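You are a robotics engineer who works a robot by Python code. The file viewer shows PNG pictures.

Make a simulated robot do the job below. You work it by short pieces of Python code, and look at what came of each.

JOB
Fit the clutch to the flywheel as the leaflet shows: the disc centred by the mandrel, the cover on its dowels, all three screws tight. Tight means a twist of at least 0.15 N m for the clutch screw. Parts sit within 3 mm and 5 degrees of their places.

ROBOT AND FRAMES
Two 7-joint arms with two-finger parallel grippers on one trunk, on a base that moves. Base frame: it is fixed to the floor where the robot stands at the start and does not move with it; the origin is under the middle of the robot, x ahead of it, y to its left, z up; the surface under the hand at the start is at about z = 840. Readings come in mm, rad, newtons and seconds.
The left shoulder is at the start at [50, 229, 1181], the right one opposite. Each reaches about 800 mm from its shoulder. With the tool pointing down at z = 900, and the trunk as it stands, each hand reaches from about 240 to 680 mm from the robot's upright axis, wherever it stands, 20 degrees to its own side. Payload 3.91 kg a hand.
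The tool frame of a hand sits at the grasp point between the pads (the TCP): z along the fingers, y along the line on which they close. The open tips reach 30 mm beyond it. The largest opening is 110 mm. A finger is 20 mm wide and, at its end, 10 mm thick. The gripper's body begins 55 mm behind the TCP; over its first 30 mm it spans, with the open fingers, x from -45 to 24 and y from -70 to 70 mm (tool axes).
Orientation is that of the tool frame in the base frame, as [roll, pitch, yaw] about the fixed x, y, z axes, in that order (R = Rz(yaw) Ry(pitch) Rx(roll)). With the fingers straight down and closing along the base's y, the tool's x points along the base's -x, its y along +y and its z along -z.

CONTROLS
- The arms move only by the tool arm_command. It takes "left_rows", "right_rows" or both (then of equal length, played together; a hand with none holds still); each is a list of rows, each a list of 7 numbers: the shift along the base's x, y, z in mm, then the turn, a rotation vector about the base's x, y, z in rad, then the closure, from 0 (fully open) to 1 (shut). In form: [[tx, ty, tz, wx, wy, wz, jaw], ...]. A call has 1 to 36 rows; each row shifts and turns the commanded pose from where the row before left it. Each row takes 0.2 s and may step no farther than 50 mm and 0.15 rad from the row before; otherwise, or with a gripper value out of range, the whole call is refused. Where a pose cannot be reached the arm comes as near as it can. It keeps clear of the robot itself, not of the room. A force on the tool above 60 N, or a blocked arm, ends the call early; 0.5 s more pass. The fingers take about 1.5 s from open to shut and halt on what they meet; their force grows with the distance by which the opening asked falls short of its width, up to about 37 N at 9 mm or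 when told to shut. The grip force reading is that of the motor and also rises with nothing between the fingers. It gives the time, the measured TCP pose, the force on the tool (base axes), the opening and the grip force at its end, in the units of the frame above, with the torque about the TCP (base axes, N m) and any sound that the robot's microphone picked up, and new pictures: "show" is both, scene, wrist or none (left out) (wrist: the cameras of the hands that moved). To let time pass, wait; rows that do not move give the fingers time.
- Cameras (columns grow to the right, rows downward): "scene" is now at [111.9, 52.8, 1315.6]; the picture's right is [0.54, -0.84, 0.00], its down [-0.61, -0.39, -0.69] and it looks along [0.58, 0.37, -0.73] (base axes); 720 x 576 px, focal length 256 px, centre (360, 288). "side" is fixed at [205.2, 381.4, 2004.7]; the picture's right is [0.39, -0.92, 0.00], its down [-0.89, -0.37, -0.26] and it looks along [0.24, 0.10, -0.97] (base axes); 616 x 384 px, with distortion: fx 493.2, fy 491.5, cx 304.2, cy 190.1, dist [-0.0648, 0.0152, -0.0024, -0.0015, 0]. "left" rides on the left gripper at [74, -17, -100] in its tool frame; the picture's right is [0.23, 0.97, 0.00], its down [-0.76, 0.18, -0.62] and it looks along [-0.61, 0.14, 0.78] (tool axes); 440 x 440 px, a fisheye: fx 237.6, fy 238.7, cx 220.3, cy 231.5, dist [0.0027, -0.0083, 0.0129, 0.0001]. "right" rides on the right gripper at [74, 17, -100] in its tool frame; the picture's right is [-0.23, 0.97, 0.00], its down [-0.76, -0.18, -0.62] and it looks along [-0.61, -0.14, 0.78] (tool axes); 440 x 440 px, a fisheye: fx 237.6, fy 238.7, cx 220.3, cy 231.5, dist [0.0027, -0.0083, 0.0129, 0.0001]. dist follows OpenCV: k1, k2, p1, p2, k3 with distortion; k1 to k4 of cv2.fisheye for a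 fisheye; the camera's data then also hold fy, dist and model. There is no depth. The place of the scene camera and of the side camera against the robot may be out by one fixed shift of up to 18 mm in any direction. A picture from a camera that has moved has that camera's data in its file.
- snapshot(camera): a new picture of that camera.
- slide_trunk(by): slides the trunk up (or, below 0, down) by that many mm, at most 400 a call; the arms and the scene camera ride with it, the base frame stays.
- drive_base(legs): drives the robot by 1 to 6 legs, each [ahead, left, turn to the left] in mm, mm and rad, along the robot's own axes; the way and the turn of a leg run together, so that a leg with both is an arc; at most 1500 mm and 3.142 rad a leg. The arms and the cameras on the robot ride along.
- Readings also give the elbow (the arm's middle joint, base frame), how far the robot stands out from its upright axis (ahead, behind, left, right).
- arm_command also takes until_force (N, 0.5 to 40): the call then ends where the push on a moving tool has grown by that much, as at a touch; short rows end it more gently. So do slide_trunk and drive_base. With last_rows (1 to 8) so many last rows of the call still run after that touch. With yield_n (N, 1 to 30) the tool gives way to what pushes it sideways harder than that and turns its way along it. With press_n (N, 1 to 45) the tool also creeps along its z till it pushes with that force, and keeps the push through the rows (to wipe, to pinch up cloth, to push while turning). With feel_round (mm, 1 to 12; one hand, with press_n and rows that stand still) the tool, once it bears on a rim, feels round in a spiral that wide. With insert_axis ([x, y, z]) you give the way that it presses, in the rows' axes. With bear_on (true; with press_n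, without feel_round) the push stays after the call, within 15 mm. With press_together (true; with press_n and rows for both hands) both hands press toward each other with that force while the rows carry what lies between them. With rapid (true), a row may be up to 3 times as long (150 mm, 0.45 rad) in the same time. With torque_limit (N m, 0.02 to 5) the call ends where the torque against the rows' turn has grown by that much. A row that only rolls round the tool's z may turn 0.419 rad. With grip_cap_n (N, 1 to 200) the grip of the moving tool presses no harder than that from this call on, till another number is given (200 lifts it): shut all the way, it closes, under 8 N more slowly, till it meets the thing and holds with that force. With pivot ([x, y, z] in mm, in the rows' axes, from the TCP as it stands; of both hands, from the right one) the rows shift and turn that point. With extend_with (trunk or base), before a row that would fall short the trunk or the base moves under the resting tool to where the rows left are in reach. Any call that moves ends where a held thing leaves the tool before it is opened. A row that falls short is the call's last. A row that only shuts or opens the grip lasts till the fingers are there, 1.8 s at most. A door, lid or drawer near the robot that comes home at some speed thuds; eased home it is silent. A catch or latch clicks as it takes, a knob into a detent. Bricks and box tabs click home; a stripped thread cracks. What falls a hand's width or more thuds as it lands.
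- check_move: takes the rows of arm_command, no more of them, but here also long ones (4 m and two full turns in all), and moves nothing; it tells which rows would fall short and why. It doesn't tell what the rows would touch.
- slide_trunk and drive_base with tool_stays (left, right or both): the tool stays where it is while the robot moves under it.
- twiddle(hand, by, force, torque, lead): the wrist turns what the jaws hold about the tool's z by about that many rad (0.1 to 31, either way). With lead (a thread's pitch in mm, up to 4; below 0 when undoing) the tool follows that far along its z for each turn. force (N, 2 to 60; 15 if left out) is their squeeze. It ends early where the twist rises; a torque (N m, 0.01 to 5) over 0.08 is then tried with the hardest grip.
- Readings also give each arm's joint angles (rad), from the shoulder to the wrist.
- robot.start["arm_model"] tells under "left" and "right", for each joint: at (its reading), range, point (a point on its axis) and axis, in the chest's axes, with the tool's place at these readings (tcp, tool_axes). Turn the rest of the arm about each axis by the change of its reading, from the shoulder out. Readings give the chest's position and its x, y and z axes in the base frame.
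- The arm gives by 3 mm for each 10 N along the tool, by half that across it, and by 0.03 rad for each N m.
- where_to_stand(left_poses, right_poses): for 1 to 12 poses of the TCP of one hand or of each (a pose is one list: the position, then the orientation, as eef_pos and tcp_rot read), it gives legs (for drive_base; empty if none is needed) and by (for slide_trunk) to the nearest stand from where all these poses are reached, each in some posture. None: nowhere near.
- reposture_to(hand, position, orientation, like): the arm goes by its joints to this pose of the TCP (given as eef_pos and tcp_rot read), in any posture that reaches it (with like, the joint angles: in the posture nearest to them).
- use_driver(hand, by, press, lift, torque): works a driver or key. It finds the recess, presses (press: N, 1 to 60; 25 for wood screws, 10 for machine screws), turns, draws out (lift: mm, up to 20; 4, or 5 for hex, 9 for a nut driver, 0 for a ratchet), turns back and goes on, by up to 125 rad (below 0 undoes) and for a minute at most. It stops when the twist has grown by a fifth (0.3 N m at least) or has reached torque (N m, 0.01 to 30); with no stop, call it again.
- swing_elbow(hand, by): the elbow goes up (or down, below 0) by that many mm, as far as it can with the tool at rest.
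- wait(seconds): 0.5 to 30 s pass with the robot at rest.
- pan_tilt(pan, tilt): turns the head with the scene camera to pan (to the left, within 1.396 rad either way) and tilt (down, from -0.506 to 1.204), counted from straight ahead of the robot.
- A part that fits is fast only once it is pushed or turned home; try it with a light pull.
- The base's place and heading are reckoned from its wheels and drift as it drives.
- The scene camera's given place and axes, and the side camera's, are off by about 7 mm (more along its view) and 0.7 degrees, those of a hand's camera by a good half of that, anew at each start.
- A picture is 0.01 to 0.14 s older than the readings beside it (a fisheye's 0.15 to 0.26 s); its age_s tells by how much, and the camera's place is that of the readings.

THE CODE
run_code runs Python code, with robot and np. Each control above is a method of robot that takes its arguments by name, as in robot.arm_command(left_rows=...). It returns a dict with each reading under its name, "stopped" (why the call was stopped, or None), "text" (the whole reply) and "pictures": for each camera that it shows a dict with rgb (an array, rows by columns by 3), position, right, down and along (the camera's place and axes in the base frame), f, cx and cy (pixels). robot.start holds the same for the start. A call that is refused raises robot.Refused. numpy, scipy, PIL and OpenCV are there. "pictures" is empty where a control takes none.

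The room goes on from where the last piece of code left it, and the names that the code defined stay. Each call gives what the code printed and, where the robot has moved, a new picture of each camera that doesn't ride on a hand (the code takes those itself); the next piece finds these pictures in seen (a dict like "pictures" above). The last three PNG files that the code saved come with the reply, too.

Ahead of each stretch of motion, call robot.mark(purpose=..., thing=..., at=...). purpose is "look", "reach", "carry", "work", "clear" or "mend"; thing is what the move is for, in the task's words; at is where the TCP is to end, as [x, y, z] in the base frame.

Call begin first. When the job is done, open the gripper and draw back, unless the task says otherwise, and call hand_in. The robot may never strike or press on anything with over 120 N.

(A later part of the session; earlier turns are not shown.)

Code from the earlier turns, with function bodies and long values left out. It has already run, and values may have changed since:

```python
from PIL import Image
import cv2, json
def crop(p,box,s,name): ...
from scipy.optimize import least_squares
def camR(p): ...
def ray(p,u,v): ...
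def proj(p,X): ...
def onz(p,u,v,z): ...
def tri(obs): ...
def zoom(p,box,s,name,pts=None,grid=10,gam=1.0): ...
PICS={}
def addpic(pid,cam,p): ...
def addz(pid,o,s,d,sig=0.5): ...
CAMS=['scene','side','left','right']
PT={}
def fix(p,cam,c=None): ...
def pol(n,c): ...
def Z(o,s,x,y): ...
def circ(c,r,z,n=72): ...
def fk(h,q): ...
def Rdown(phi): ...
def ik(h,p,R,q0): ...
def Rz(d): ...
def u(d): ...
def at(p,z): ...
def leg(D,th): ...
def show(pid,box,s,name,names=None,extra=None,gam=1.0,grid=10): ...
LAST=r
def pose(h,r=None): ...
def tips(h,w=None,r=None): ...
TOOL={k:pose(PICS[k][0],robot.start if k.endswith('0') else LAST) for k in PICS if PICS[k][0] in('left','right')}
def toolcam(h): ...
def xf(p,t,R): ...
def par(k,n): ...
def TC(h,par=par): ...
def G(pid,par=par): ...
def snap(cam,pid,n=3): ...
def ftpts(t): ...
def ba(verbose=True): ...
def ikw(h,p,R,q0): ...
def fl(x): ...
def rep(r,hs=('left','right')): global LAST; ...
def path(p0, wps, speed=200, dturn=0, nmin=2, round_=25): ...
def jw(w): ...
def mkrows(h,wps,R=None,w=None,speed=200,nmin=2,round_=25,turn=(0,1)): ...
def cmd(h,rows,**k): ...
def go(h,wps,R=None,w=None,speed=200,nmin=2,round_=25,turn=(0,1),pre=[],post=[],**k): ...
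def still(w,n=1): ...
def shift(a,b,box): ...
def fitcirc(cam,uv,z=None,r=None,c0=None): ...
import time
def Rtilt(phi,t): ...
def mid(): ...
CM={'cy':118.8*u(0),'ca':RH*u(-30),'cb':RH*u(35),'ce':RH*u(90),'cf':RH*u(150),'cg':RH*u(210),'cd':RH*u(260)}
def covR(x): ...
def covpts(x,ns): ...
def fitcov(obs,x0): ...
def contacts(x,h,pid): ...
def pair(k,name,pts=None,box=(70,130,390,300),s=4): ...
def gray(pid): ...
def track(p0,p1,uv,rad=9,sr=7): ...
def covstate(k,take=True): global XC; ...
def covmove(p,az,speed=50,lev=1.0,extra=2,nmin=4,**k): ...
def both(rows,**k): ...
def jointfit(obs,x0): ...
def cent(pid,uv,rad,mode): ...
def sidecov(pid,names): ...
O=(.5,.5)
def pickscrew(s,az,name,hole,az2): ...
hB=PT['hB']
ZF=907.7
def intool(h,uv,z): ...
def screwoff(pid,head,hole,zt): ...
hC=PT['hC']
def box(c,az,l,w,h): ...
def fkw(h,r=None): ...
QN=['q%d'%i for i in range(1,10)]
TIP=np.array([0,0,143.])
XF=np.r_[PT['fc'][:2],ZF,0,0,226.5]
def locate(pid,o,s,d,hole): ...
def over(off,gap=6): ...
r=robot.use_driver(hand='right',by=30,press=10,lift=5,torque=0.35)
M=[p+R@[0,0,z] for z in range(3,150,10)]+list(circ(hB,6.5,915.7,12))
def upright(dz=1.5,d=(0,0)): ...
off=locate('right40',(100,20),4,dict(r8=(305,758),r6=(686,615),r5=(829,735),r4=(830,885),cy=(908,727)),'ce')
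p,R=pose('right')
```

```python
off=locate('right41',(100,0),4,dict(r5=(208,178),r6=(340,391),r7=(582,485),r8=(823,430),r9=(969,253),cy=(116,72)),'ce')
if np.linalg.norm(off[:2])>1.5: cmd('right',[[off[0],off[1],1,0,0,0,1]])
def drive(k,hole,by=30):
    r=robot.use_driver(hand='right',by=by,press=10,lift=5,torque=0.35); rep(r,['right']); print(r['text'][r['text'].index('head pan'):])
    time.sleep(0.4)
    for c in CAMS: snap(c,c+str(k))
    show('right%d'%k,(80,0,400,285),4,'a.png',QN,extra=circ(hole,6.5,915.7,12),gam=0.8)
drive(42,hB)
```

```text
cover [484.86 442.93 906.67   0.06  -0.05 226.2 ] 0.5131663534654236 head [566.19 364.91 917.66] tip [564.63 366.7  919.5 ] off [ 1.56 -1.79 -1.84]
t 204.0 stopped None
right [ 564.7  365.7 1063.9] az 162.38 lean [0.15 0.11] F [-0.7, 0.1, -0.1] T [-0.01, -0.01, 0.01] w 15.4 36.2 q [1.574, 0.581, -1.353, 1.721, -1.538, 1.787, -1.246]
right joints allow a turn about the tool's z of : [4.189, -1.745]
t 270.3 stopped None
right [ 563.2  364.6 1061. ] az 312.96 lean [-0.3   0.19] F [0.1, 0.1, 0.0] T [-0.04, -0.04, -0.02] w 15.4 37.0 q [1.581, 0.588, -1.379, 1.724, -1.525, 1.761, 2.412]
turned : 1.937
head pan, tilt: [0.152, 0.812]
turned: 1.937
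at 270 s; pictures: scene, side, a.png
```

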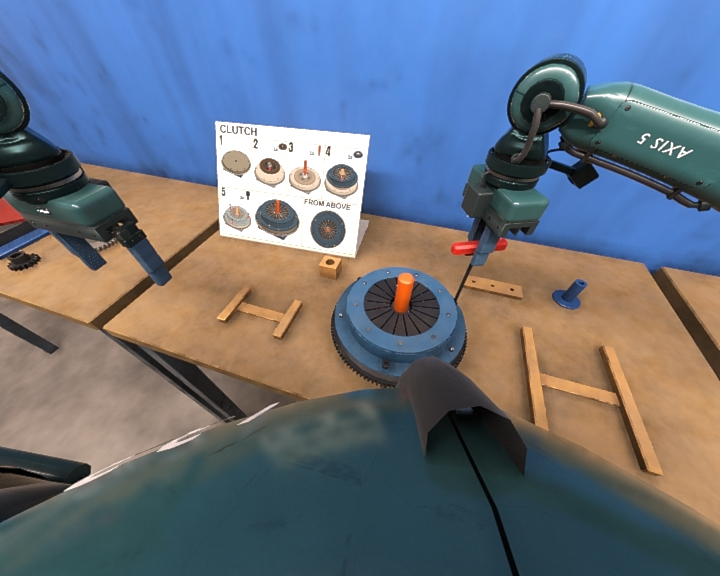

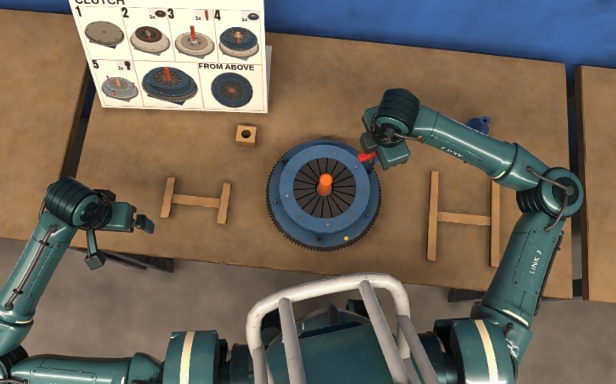

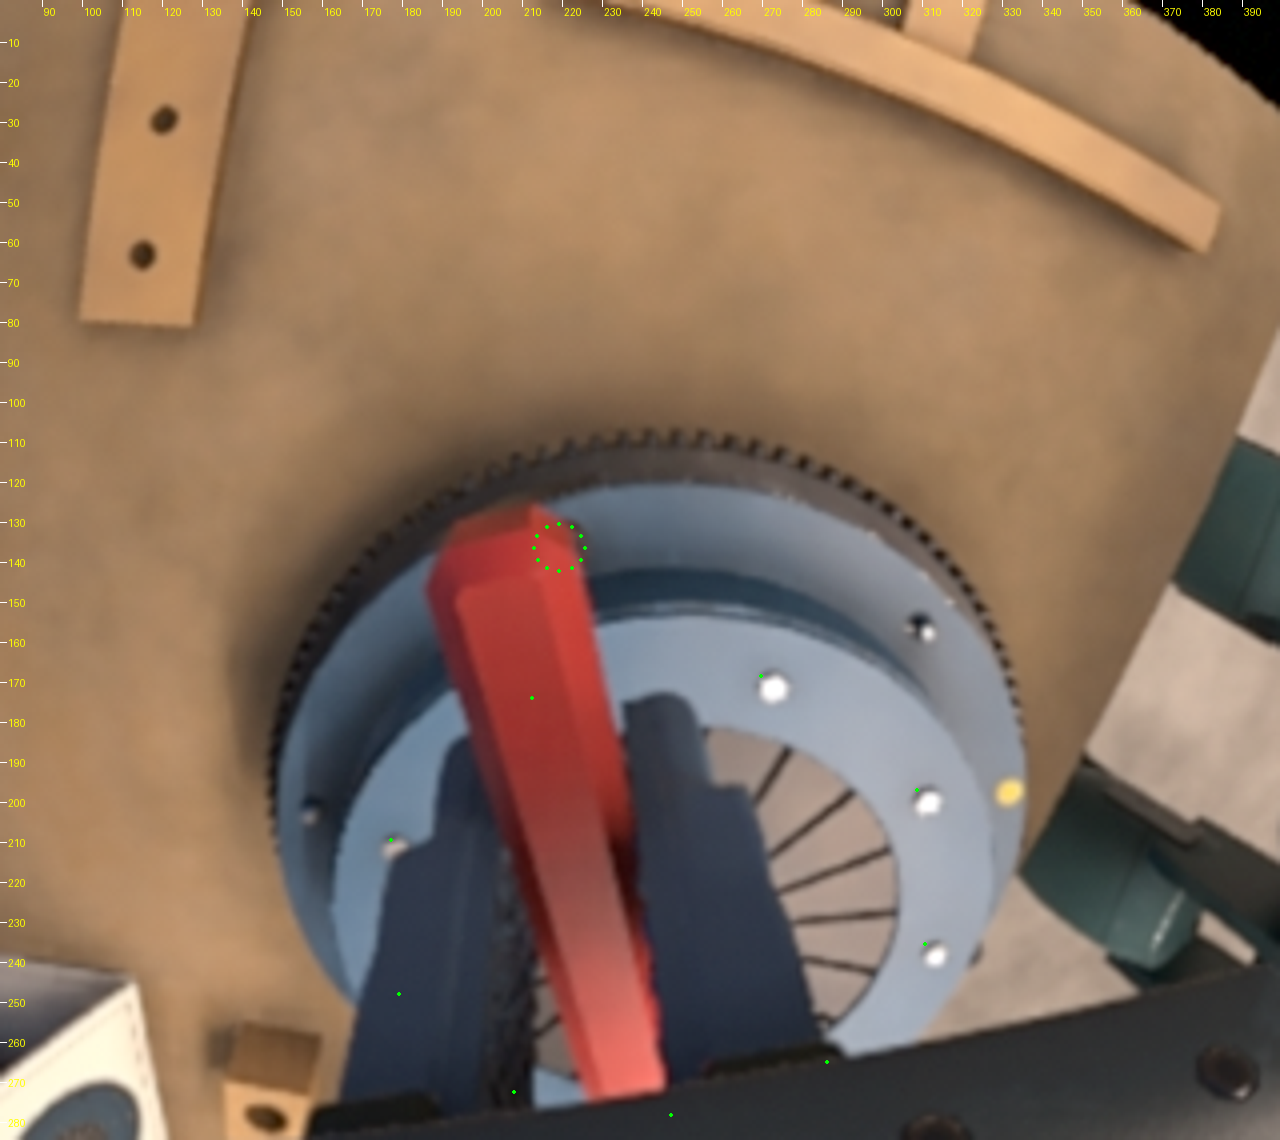

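```python
print(LAST['chest position'],LAST['robot x, y, heading'])
off=locate('right42',(80,0),4,dict(r8=(395,850),r6=(773,689),r5=(928,803),r4=(935,956),cy=(1009,792)),'ce'); print(pose('right')[1].T@off)
print(shift('right38','right42',(188,128,222,162)))
cmd('right',still(0,5)+[[0,0,0,0,0,-0.06,1]]*8,press_n=8,torque_limit=0.3)
time.sleep(0.4); snap('right','right43'); snap('scene','scene43')
show('right43',(80,0,400,285),4,'a.png',gam=0.8)
p,R=pose('right')
show('scene43',(420,220,530,320),8,'b.png',QN,extra=[p+R@[0,0,z] for z in range(3,150,10)])
```

```text
[96.0, 279.1, 1186.9] [96.7, 276.9, 0.442]
cover [482.49 444.11 909.21  -0.03  -0.03 226.37] 0.6383403935928812 head [564.05 366.35 920.29] tip [562.45 365.07 918.  ] off [1.6  1.28 2.29]
[ 0.14 -2.04 -2.29]
[ 0.73 -4.7 ]
t 273.4 stopped None
right [ 563.3  364.5 1056.2] az 285.80 lean [0.33 0.87] F [0.0, 0.3, 7.8] T [0.05, -0.05, 0.04] w 15.4 37.0 q [1.567, 0.6, -1.382, 1.744, -1.545, 1.738, 2.892]
right joints allow a turn about the tool's z of : [0.0, -5.76]
at 273 s; pictures: scene, side, a.png, b.png
```

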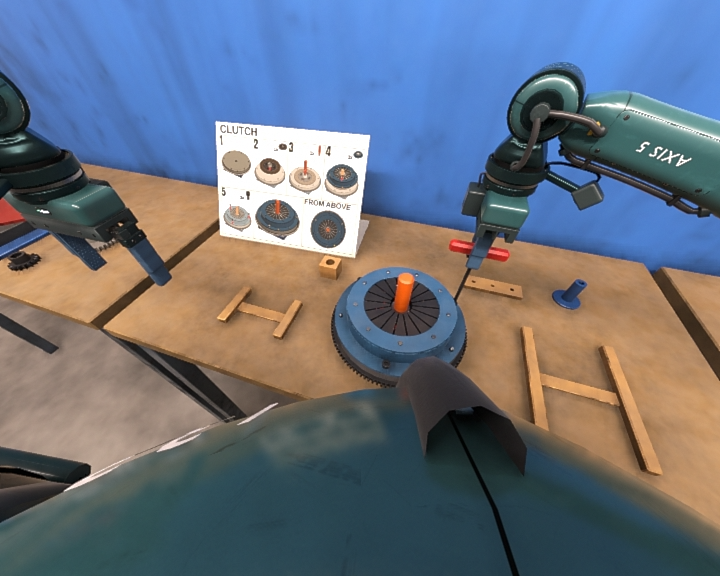

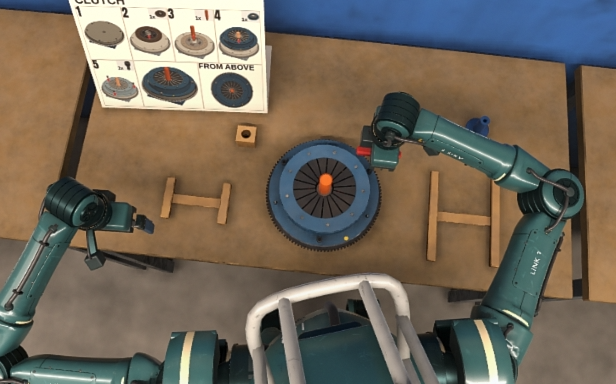

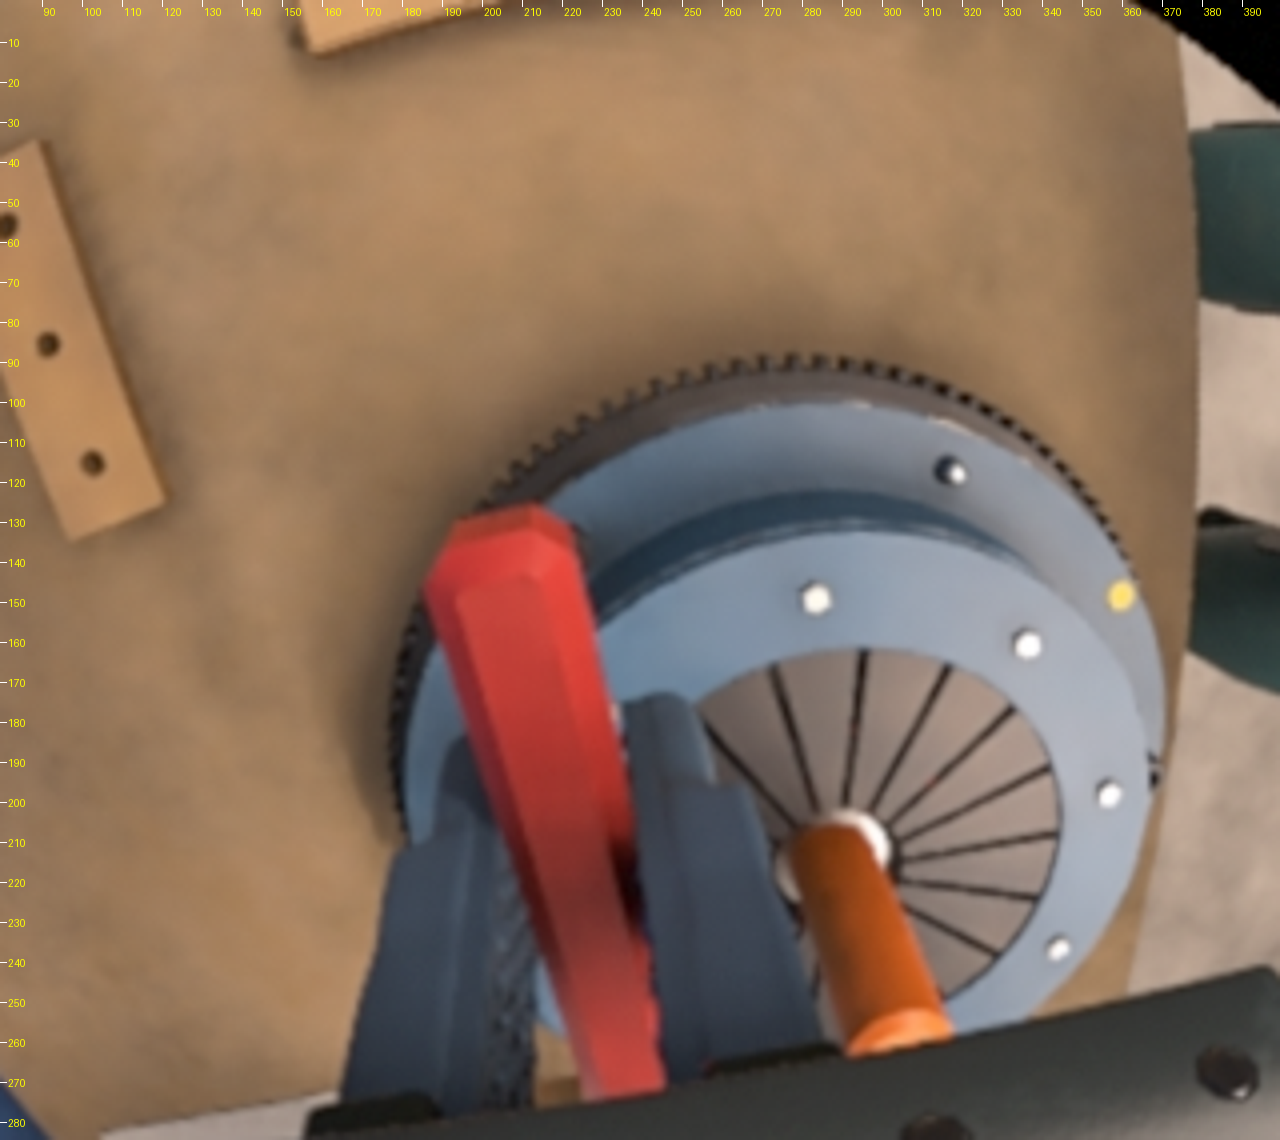

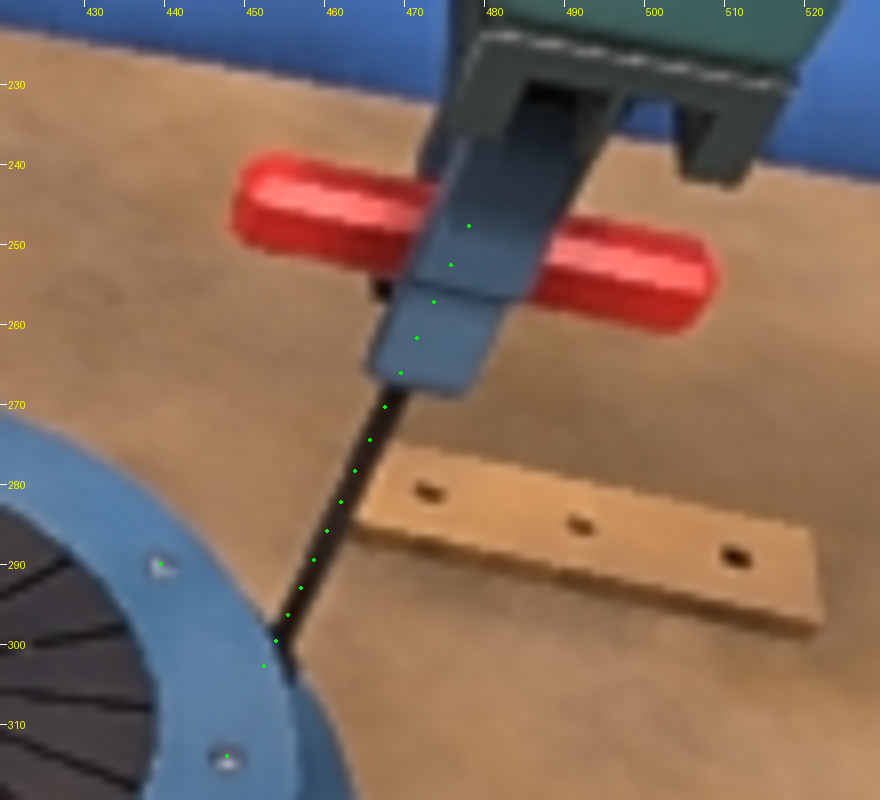

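```python
off=locate('right43',(80,0),4,dict(r6=(817,599),r5=(1028,645),r4=(1110,795),r3=(1059,948),cy=(1121,595)),'ce'); print(pose('right')[1].T@off)
MASK=np.array([(180,122),(228,120),(238,165),(262,168),(295,255),(440,230),(440,440),(0,440),(0,285),(158,268),(170,205),(182,178)],np.float32)
def rivets(pid):
    a=PICS[pid][1]['rgb'].astype(np.float32); g=np.ascontiguousarray((a[...,0]+8)/(a[...,2]+8)); cam=G(pid); d={}
    mm=proj(cam,np.vstack([circ(XF,20,z,16) for z in(940,1008)])).astype(np.float32); hull=cv2.convexHull(mm)
    for i in range(1,10):
        n='r%d'%i; uv=proj(cam,covpts(XF,[n]))[0]; pt=tuple(map(float,uv))
        if uv[1]<7 or np.hypot(uv[0]-220,uv[1]-231)>255 or cv2.pointPolygonTest(MASK,pt,False)>0 or cv2.pointPolygonTest(hull,pt,False)>0: continue
        yy,xx=np.mgrid[-8:9,-8:9]; rr=np.hypot(xx,yy)
        for k in range(6):
            w=cv2.getRectSubPix(g,(17,17),tuple(map(float,uv))); w=w-np.median(w[(rr>5.5)&(rr<7.5)]); m=w[rr<4].max()
            w=np.clip(w/m-0.3,0,0.4)*(rr<6); uv=uv+[(w*xx).sum()/w.sum(),(w*yy).sum()/w.sum()]
        d[n]=uv
    return d
def autoloc(hole,k='x'):
    pid='right'+str(k); snap('right',pid,2); d=rivets(pid); print(list(d),end=' '); return locate(pid,O,1,d,hole)
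for pid in['right39','right41','right42','right43']: d=rivets(pid); print(list(d),end=' '); locate(pid,O,1,d,'ce')
def roll(a,mx=0.41):
    n=2
    while True:
        w=np.minimum(1,np.minimum(np.arange(1,n+1),np.arange(n,0,-1))/2.); w/=w.sum()
        if w.max()*abs(a)<=mx: return [[0,0,0,0,0,float(a*x),1] for x in w]
        n+=1
cmd('right',[[0,0,4,0,0,0,1],[1.4,1.2,4,0,0,0,1]]+roll(5*np.pi/3)+still(0,2))
off=autoloc('ce',44)
```

```text
cover [484.2  445.78 907.76   0.04  -0.09 225.75] 0.7246069861090549 head [564.91 367.13 918.82] tip [564.11 366.66 913.22] off [0.8  0.47 5.6 ]
[-0.31 -0.95 -5.59]
['r1', 'r2', 'r5', 'r6', 'r7', 'r8', 'r9'] cover [483.24 444.39 906.95   0.03   0.05 226.37] 0.38548020108522013 head [564.82 366.62 917.83] tip [565.29 367.85 937.5 ] off [ -0.46  -1.23 -19.67]
['r5', 'r6', 'r7', 'r8', 'r9'] cover [484.81 442.83 906.69   0.01   0.02 226.25] 0.3570590365322943 head [566.22 364.89 917.65] tip [564.63 366.7  919.5 ] off [ 1.59 -1.81 -1.85]
['r4', 'r5', 'r6'] cover [481.17 444.6  907.6    0.     0.01 226.55] 0.6291563922000758 head [563.   367.1  918.58] tip [562.45 365.07 918.  ] off [0.55 2.03 0.58]
['r3', 'r4', 'r5', 'r6'] cover [483.98 445.28 913.44   0.78   0.46 226.96] 6.539467565768056 head [566.43 368.22 922.73] tip [564.11 366.66 913.22] off [2.32 1.56 9.52]
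t 277.1 stopped None
right [ 564.5  366.6 1060.2] az 225.35 lean [0.09 0.47] F [-1.4, 0.1, -0.3] T [-0.02, 0.07, -0.01] w 15.4 37.0 q [1.552, 0.585, -1.346, 1.726, -1.559, 1.775, -2.344]
left_mean force : [0.2, -0.01, -0.05]
right_mean force : [-0.72, -0.15, -0.44]
right joints allow a turn about the tool's z of : [5.236, -0.524]
['r1', 'r2', 'r3', 'r4', 'r5', 'r6', 'r7', 'r8', 'r9'] cover [481.56 443.42 908.23   0.01   0.07 227.41] 0.30977089507841715 head [564.55 367.16 919.11] tip [564.74 367.77 917.21] off [-0.19 -0.62  1.91]
at 277 s; pictures: scene, side
```

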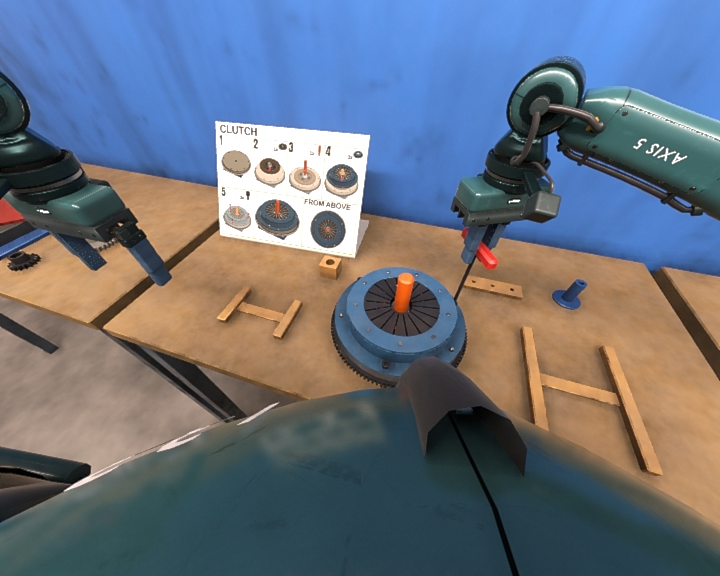

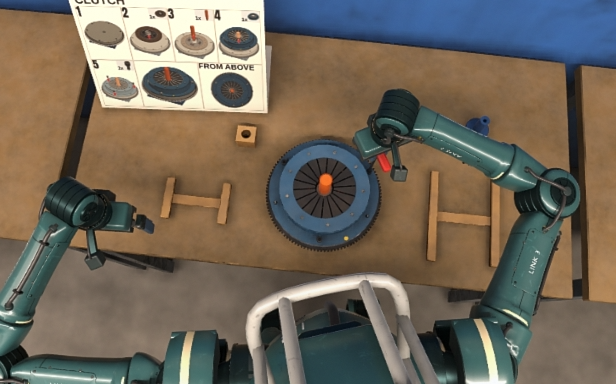

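```python
cmd('right',[[-0.3,-0.5,0,0,0,0,1]]+still(0,2)+[[0,0,0,0,0,-0.06,1]]*2+[[0,0,0,0,0,-0.16,1]]*31,press_n=8,torque_limit=0.25)
time.sleep(0.4)
off=autoloc('ce',45)
```

```text
t 284.8 stopped None
right [ 563.9  367.4 1053.9] az 294.57 lean [-0.22  0.4 ] F [-0.6, -0.6, 6.5] T [-0.13, 0.09, 0.02] w 15.4 37.4 q [1.506, 0.578, -1.306, 1.724, -1.587, 1.799, 2.724]
right joints allow a turn about the tool's z of : [0.175, -5.585]
['r3', 'r4', 'r5', 'r6'] cover [481.18 449.55 910.8    0.68   0.48 227.59] 7.22529697005363 head [564.47 373.42 920.21] tip [563.35 368.41 910.9 ] off [1.13 5.02 9.3 ]
at 285 s; pictures: scene, side
```

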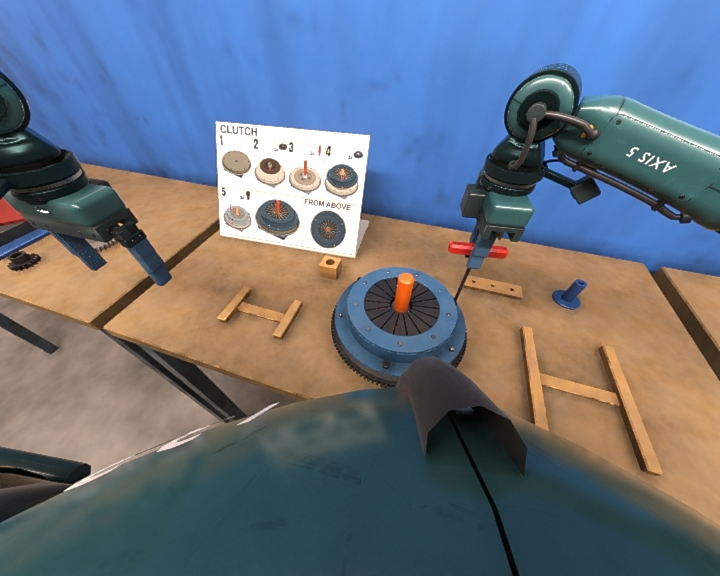

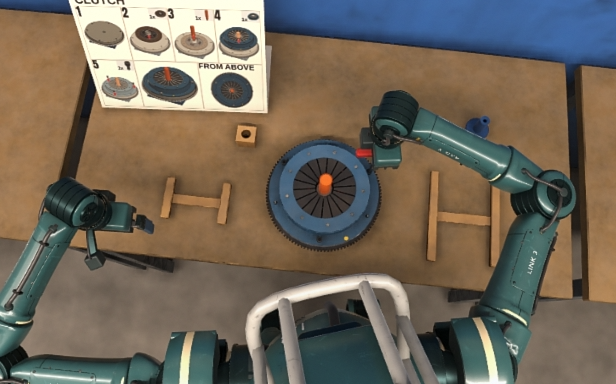

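```python
def rewind(): cmd('right',[[0,0,5,0,0,0,1],[0,0,6,0,0,0,1]]+roll(5*np.pi/3)); print('fk z',fkw('right'))
def stroke(d=(0,0),n=31,step=0.165,pre=3):
    cmd('right',[[d[0],d[1],0,0,0,0,1]]+still(0,pre-1)+[[0,0,0,0,0,-0.06,1]]*2+[[0,0,0,0,0,-step,1]]*n,press_n=8,torque_limit=0.25); print('fk z',fkw('right'))
print(fkw('right'))
rewind(); stroke()
```

```text
[ 564.64  366.34 1054.38]
t 288.5 stopped None
right [ 564.   366.6 1062.4] az 234.46 lean [0.5  0.35] F [0.2, 0.1, -0.2] T [-0.02, -0.01, 0.05] w 15.4 37.3 q [1.566, 0.585, -1.36, 1.73, -1.55, 1.772, -2.499]
right joints allow a turn about the tool's z of : [5.411, -0.349]
fk z [ 563.78  367.3  1062.16]
t 290.4 stopped stopped in row 7 (right hand): the torque grew by the amount asked; the commanded pose is now the measured one
right [ 564.6  365.9 1055.5] az 221.34 lean [0.5  0.56] F [0.8, -0.3, -1.0] T [0.05, -0.01, 0.02] w 15.4 36.7 q [1.552, 0.592, -1.361, 1.74, -1.562, 1.759, -2.269]
right joints allow a turn about the tool's z of : [5.236, -0.698]
stopped in row 7 (right hand) : the torque grew by the amount asked; the commanded pose is now the measured one
fk z [ 563.58  366.59 1056.03]
at 290 s; pictures: scene, side
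```

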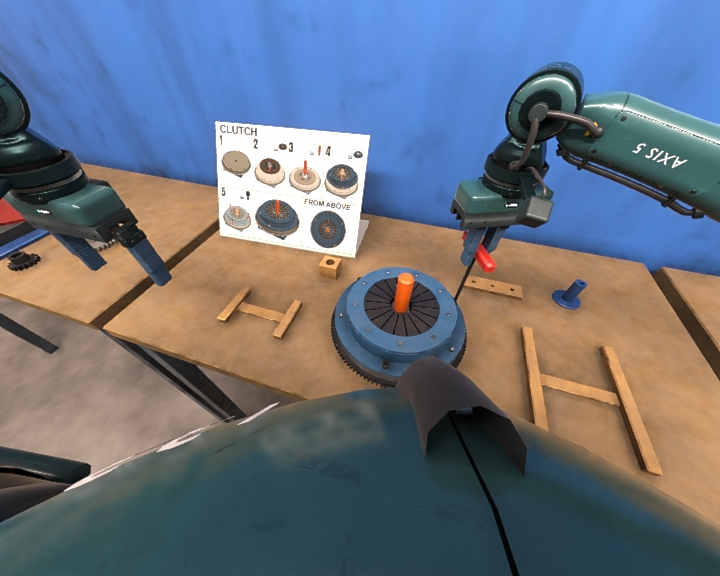

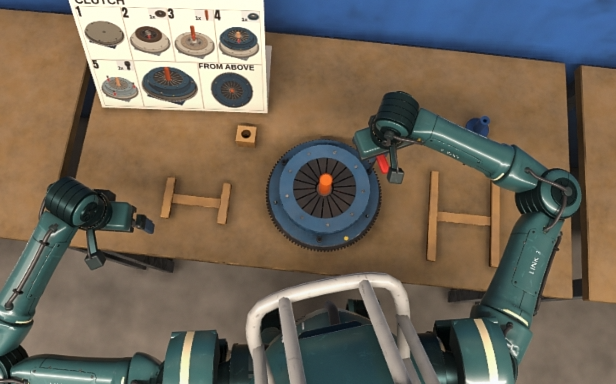

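```python
def snug(): cmd('right',still(0,1)+[[0,0,0,0,0,-0.03,1]]*20,press_n=8,torque_limit=0.3); print('fk z',fkw('right'))
snug()
```

```text
t 291.8 stopped stopped in row 5 (right hand): the torque grew by the amount asked; the commanded pose is now the measured one
right [ 562.6  365.3 1054.7] az 218.08 lean [0.7 0.5] F [0.3, 0.9, 0.4] T [0.0, 0.02, 0.0] w 15.4 36.7 q [1.55, 0.592, -1.361, 1.744, -1.567, 1.759, -2.211]
right joints allow a turn about the tool's z of : [5.236, -0.698]
stopped in row 5 (right hand) : the torque grew by the amount asked; the commanded pose is now the measured one
fk z [ 563.12  366.56 1055.26]
at 292 s; pictures: scene, side
```

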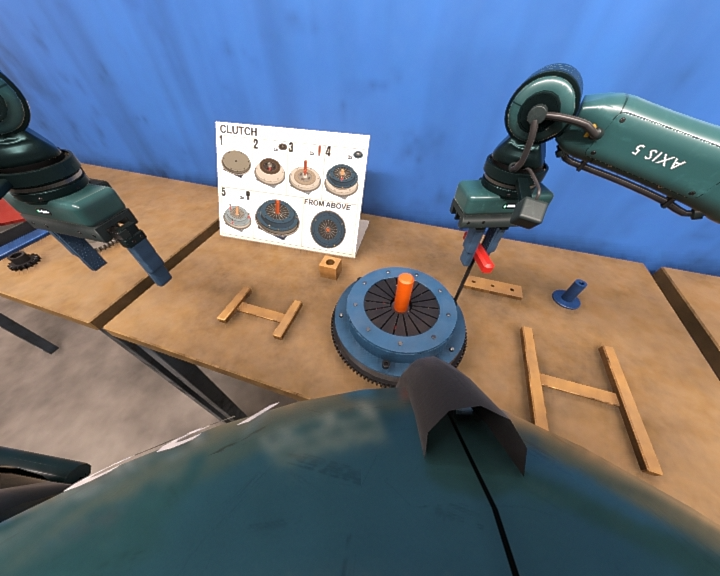

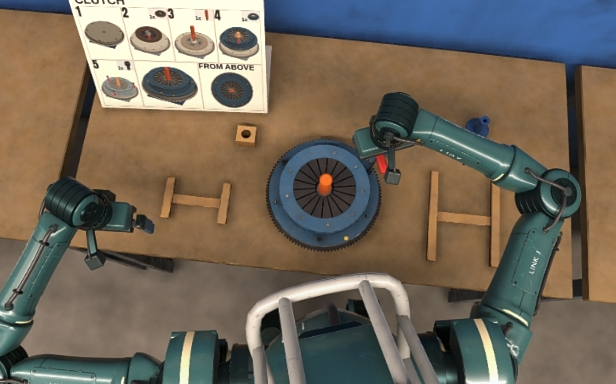

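```python
robot.mark(purpose='carry',thing='hex key',at=fl(at(hC,1068)))
p,R=pose('right')
go('right',[at(p,1108),at(hC,1108),at(hC,1069)],Rdown(245),0,speed=150,round_=10,turn=(0.12,0.85),post=still(0,2))
time.sleep(0.2)
off=autoloc('cg',46); snap('scene','scene46'); snap('left','left46')
show('right46',(40,0,400,200),4,'a.png',extra=np.vstack([circ(hC,6.5,919,12),covpts(XF,list(CM))]),gam=0.8)
p,R=pose('right'); M=[p+R@[0,0,z] for z in range(3,150,10)]
show('left46',(0,190,80,270),10,'b.png',QN,extra=M+list(circ(hC,6.5,919,12)),gam=0.6)
```

```text
t 294.7 stopped None
right [ 509.5  553.7 1068.7] az 245.06 lean [ 0.21 -0.03] F [-0.1, 1.1, -0.3] T [0.02, -0.01, -0.01] w 15.4 36.9 q [1.686, -0.033, -1.497, 1.129, -1.499, 1.684, -2.658]
left_mean force : [0.49, -0.12, 0.2]
right_mean force : [-0.03, 0.07, -0.65]
right joints allow a turn about the tool's z of : [5.76, -0.349]
['r1', 'r2', 'r7', 'r8', 'r9'] cover [483.08 446.66 907.31   0.02   0.01 226.43] 0.25363322521765846 head [509.52 556.21 918.33] tip [510.03 553.61 925.7 ] off [-0.5   2.6  -7.37]
at 295 s; pictures: scene, side, a.png, b.png
```

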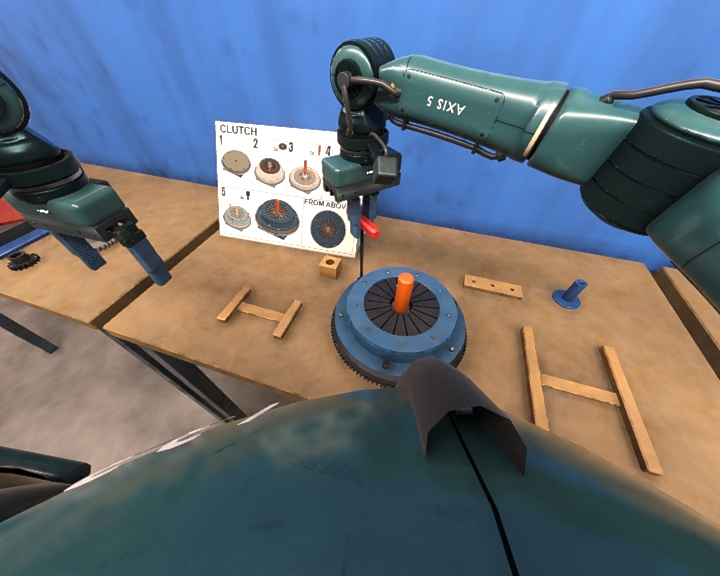

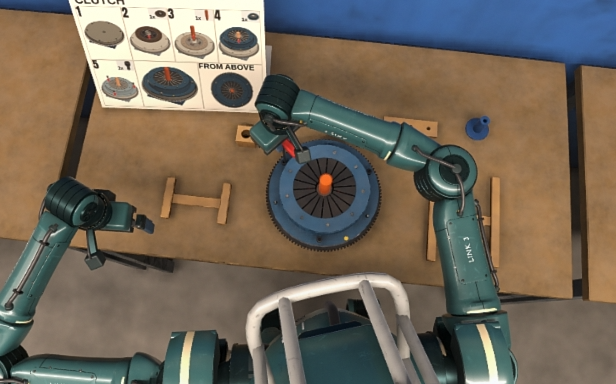

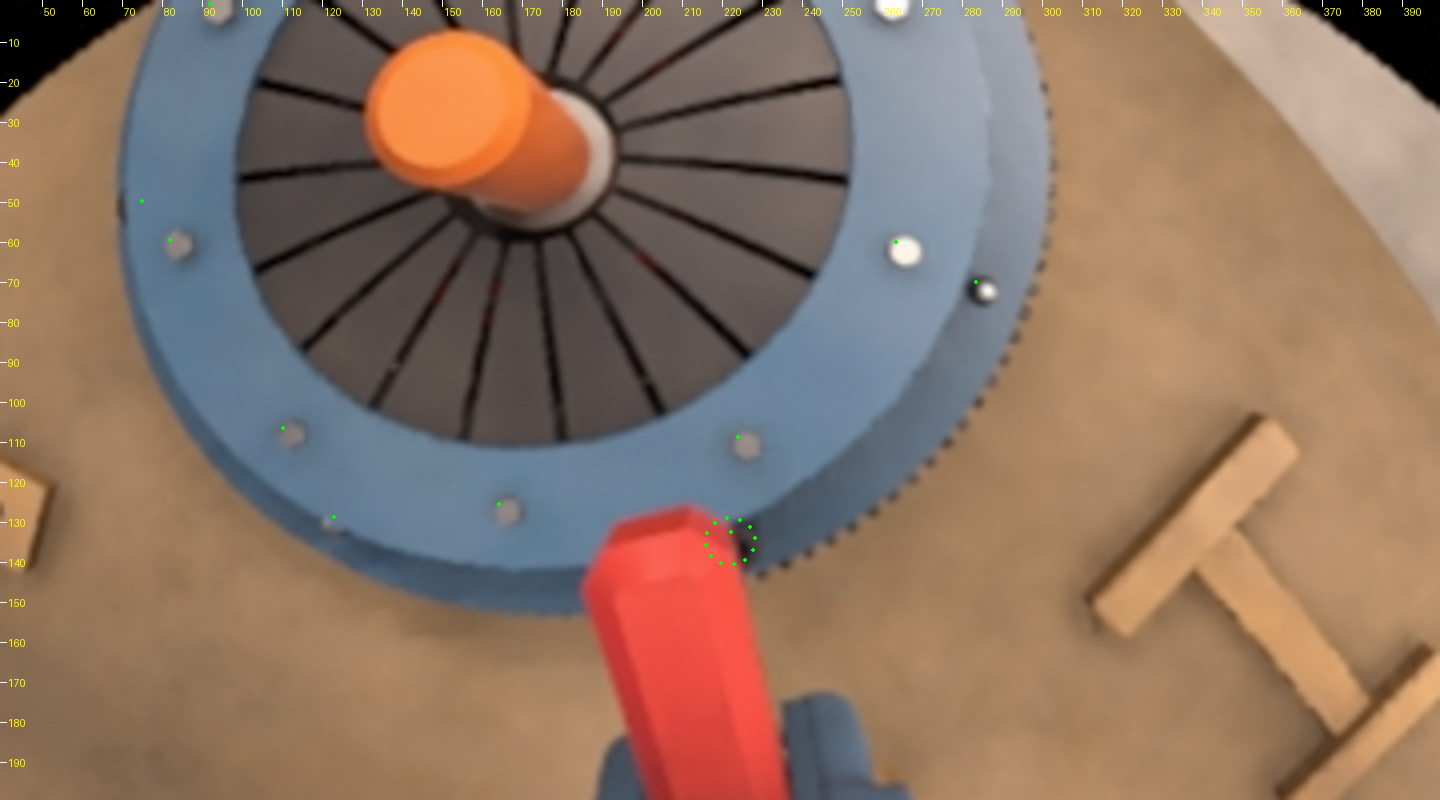

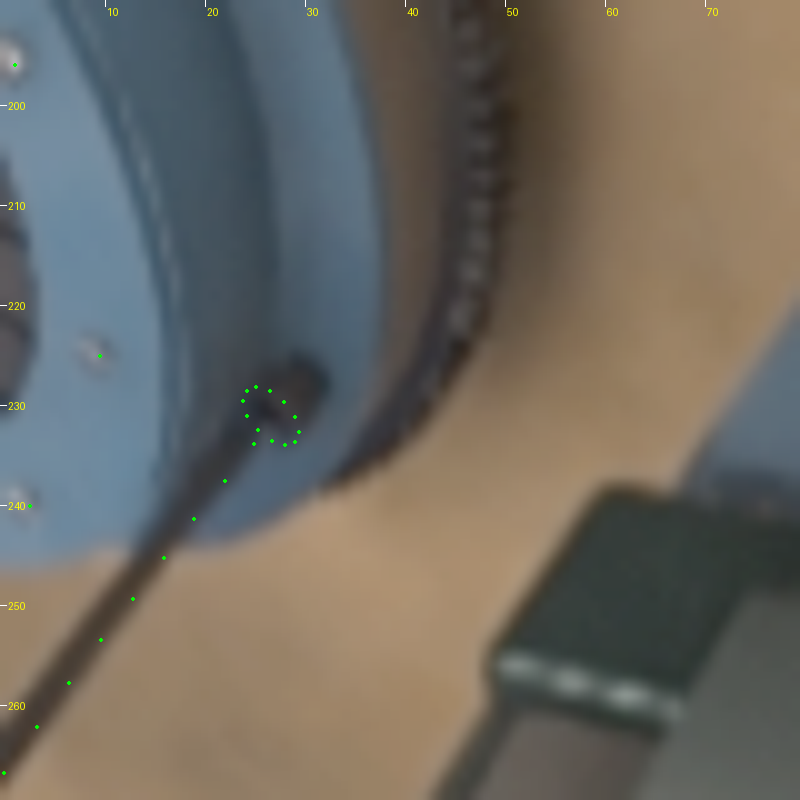

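```python
robot.mark(purpose='work',thing='second screw',at=fl(at(hC,1055)))
cmd('right',[[-0.2,1.3,-1.5,0,0,0,1]]*2)
time.sleep(0.4); off=autoloc('cg',47)
stroke(off[:2]*0.8 if np.linalg.norm(off[:2])<2 else off[:2])
```

```text
t 295.5 stopped None
right [ 509.6  556.1 1065.5] az 245.06 lean [ 0.21 -0.03] F [-0.1, 0.6, 0.7] T [-0.02, 0.01, 0.0] w 15.4 36.9 q [1.682, -0.044, -1.499, 1.114, -1.503, 1.681, -2.663]
right joints allow a turn about the tool's z of : [5.76, -0.349]
['r1', 'r2', 'r7', 'r8', 'r9'] cover [483.8  446.21 907.08   0.03   0.02 226.42] 0.31359042707493356 head [510.27 555.75 918.13] tip [510.13 556.01 922.5 ] off [ 0.15 -0.26 -4.37]
t 303.2 stopped None
right [ 511.7  554.1 1059.1] az 305.23 lean [-0.04 -0.8 ] F [-0.8, -1.8, 6.5] T [-0.33, -0.03, 0.01] w 15.4 36.8 q [1.754, -0.051, -1.642, 1.101, -1.372, 1.595, 2.552]
right joints allow a turn about the tool's z of : [0.349, -5.585]
fk z [ 509.35  555.96 1058.6 ]
at 303 s; pictures: scene, side
```

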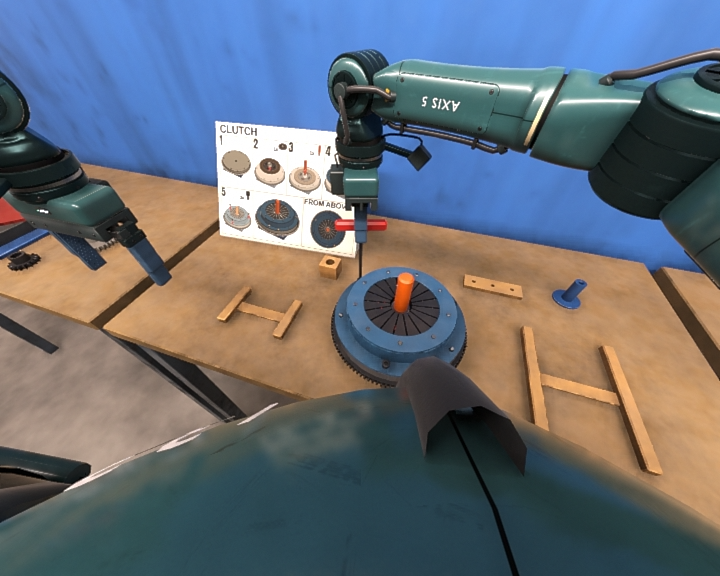

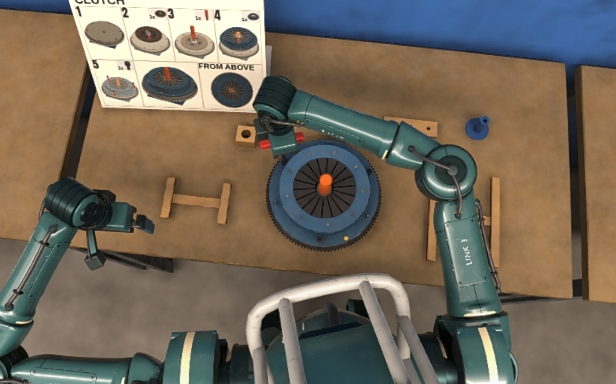

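```python
def cycle(hole):
    rewind(); time.sleep(0.35); off=autoloc(hole)
    if np.linalg.norm(off[:2])>3.5 or pose('right')[0][2]<1060: return 'check'
    stroke(off[:2]*0.8); return LAST['stopped']
print(cycle('cg'))
time.sleep(0.3); snap('left','left48')
show('left48',(0,200,60,260),12,'b.png',gam=0.6)
```

```text
t 306.9 stopped None
right [ 510.4  554.9 1065.3] az 245.18 lean [-0.03  0.01] F [-1.0, -0.4, -1.0] T [-0.01, -0.01, -0.01] w 15.4 36.9 q [1.676, -0.044, -1.489, 1.11, -1.511, 1.686, -2.67]
right joints allow a turn about the tool's z of : [5.76, -0.175]
fk z [ 509.28  556.16 1065.83]
['r1', 'r2', 'r7', 'r8', 'r9'] cover [484.19 444.7  906.7    0.03   0.03 226.71] 0.4217631712930376 head [510.1  554.38 917.76] tip [510.32 554.94 922.3 ] off [-0.22 -0.56 -4.54]
t 314.7 stopped None
right [ 511.2  554.  1061.2] az 305.17 lean [-0.33 -0.58] F [-0.5, -1.7, 8.2] T [-0.27, 0.11, 0.05] w 15.4 36.9 q [1.745, -0.045, -1.618, 1.1, -1.384, 1.611, 2.548]
right joints allow a turn about the tool's z of : [0.349, -5.411]
fk z [ 510.1   554.62 1061.68]
None
at 315 s; pictures: scene, side, b.png
```

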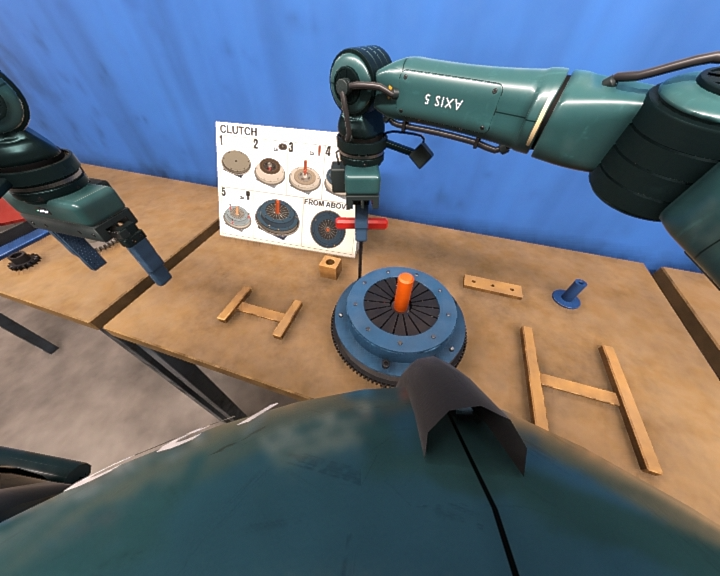

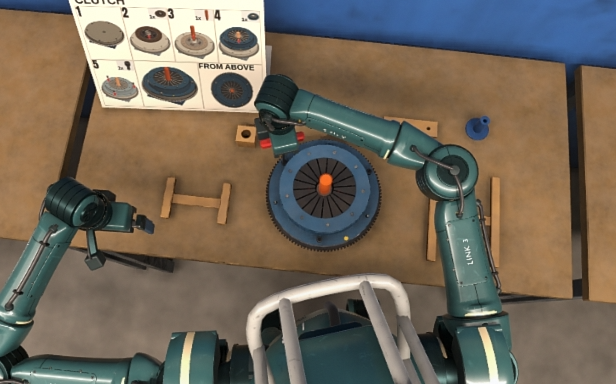

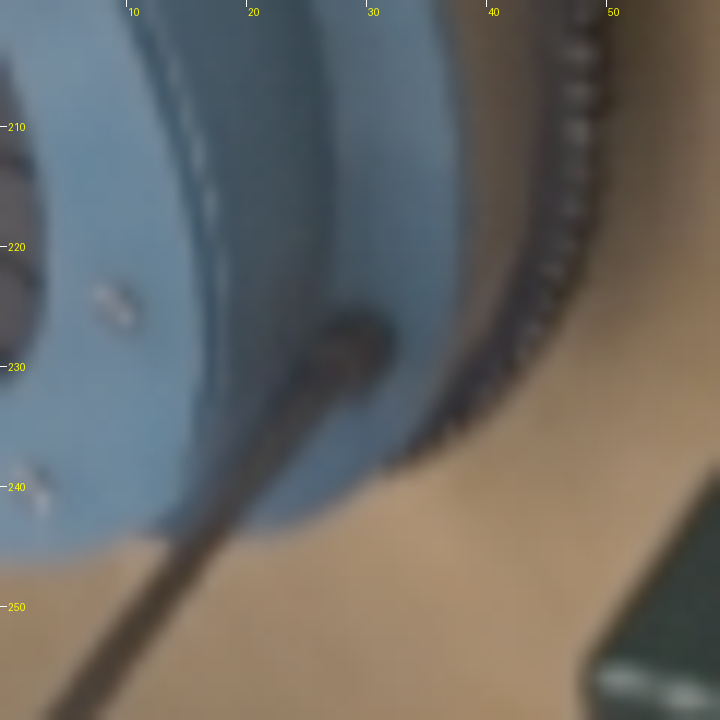

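```python
def zz(): return (pose('right')[0][2]+fkw('right')[2]-0.3)/2
def rewind(dz=11): cmd('right',[[0,0,dz*.45,0,0,0,1],[0,0,dz*.55,0,0,0,1]]+roll(5*np.pi/3+0.06))
def engage(hole,zin):
    time.sleep(0.35); off=autoloc(hole)
    if np.linalg.norm(off[:2])>4: return False
    dz=zin-1.5-zz(); n=int(np.ceil(-dz/2.5))
    cmd('right',[[off[0],off[1],0,0,0,0,1]]+[[0,0,dz/n,0,0,0,1]]*n); print('z',zz())
    if zz()>zin+1.3:
        cmd('right',still(0,3),press_n=6,feel_round=2); print('z',zz())
    return zz()<zin+1.3
def turn(n=31,step=0.165):
    cmd('right',[[0,0,0,0,0,-0.06,1],[0,0,0,0,0,-0.12,1]]+[[0,0,0,0,0,-step,1]]*n,press_n=5,torque_limit=0.25); print('z',zz()); return LAST['stopped']
rewind(8)
ok=engage('cg',1058.6); print(ok)
if ok: turn()
```

```text
t 318.3 stopped None
right [ 510.   556.2 1065.9] az 248.67 lean [ 0.16 -0.31] F [-0.6, 0.5, -1.1] T [-0.01, -0.03, 0.04] w 15.4 37.0 q [1.674, -0.049, -1.485, 1.105, -1.517, 1.693, -2.731]
right joints allow a turn about the tool's z of : [5.76, -0.175]
['r1', 'r2', 'r7', 'r8', 'r9'] cover [486.34 445.13 908.23  -0.    -0.01 227.77] 0.2137115343381874 head [510.22 555.27 919.23] tip [510.4  555.43 922.9 ] off [-0.19 -0.16 -3.68]
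t 319.4 stopped None
right [ 509.8  556.5 1061.7] az 248.45 lean [ 0.22 -0.15] F [0.7, -0.6, 8.6] T [-0.06, -0.01, -0.01] w 15.4 37.0 q [1.665, -0.044, -1.489, 1.115, -1.522, 1.684, -2.724]
right joints allow a turn about the tool's z of : [5.76, -0.175]
z 1061.3954608878716
t 336.0 stopped None
right [ 510.   555.2 1061.2] az 247.64 lean [-0.01  0.37] F [-0.1, 0.7, 5.0] T [0.1, 0.11, 0.03] w 15.4 36.8 q [1.665, -0.033, -1.489, 1.127, -1.518, 1.676, -2.707]
left_mean force : [-0.04, 0.01, -0.01]
right_mean force : [0.09, -0.12, 5.43]
right joints allow a turn about the tool's z of : [5.76, -0.175]
the right tool went since the first touch : [0.6, -0.7, -0.3]
z 1061.1305677241571
False
at 336 s; pictures: scene, side
```

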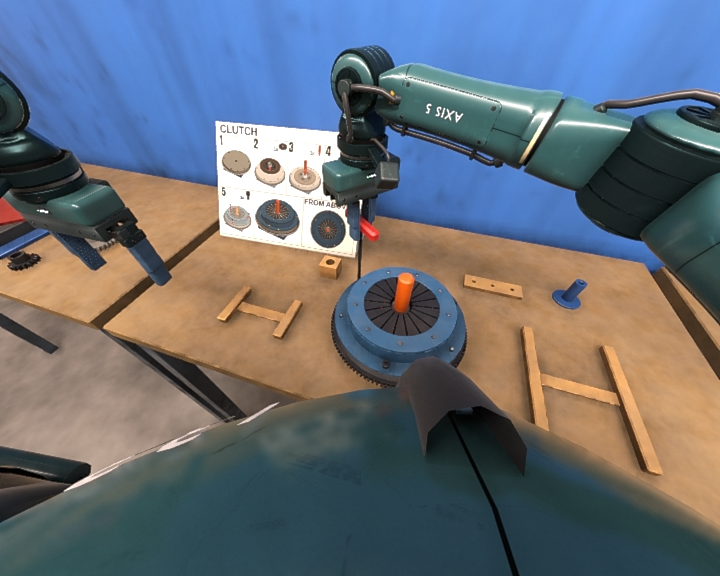

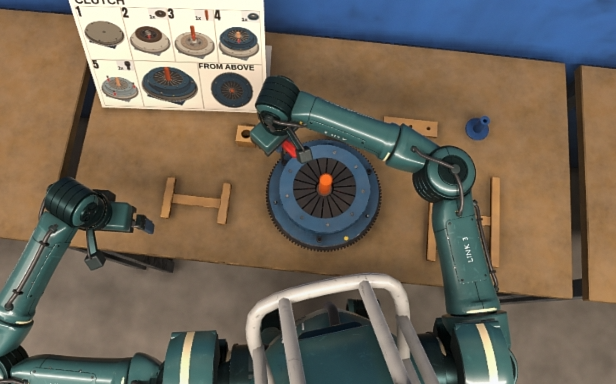

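```python
off=autoloc('cg',49); snap('right','right49',6); snap('left','left49',8); snap('scene','scene49')
def strip(pids,box,s,name,gam=0.6,ex=None):
    ims=[]
    for k in pids:
        show(k,box,s,'tmp.jpg',gam=gam,extra=ex); ims.append(np.array(Image.open('tmp.jpg')))
    Image.fromarray(np.hstack(ims)).save(name)
strip(['left42','left46','left48','left49'],(15,218,39,246),16,'a.png')
strip(['right47','rightx','right49'],(208,118,240,150),14,'b.png',gam=0.5)
p,R=pose('right')
show('scene49',(320,190,400,290),10,'c.png',QN,extra=[p+R@[0,0,z] for z in range(3,150,10)])
```

```text
['r1', 'r2', 'r7', 'r8', 'r9'] cover [481.57 446.47 907.19   0.02   0.02 225.19] 0.32395064611316127 head [510.39 555.42 918.22] tip [509.98 556.13 918.2 ] off [ 0.41 -0.72  0.02]
at 336 s; pictures: a.png, b.png, c.png
```

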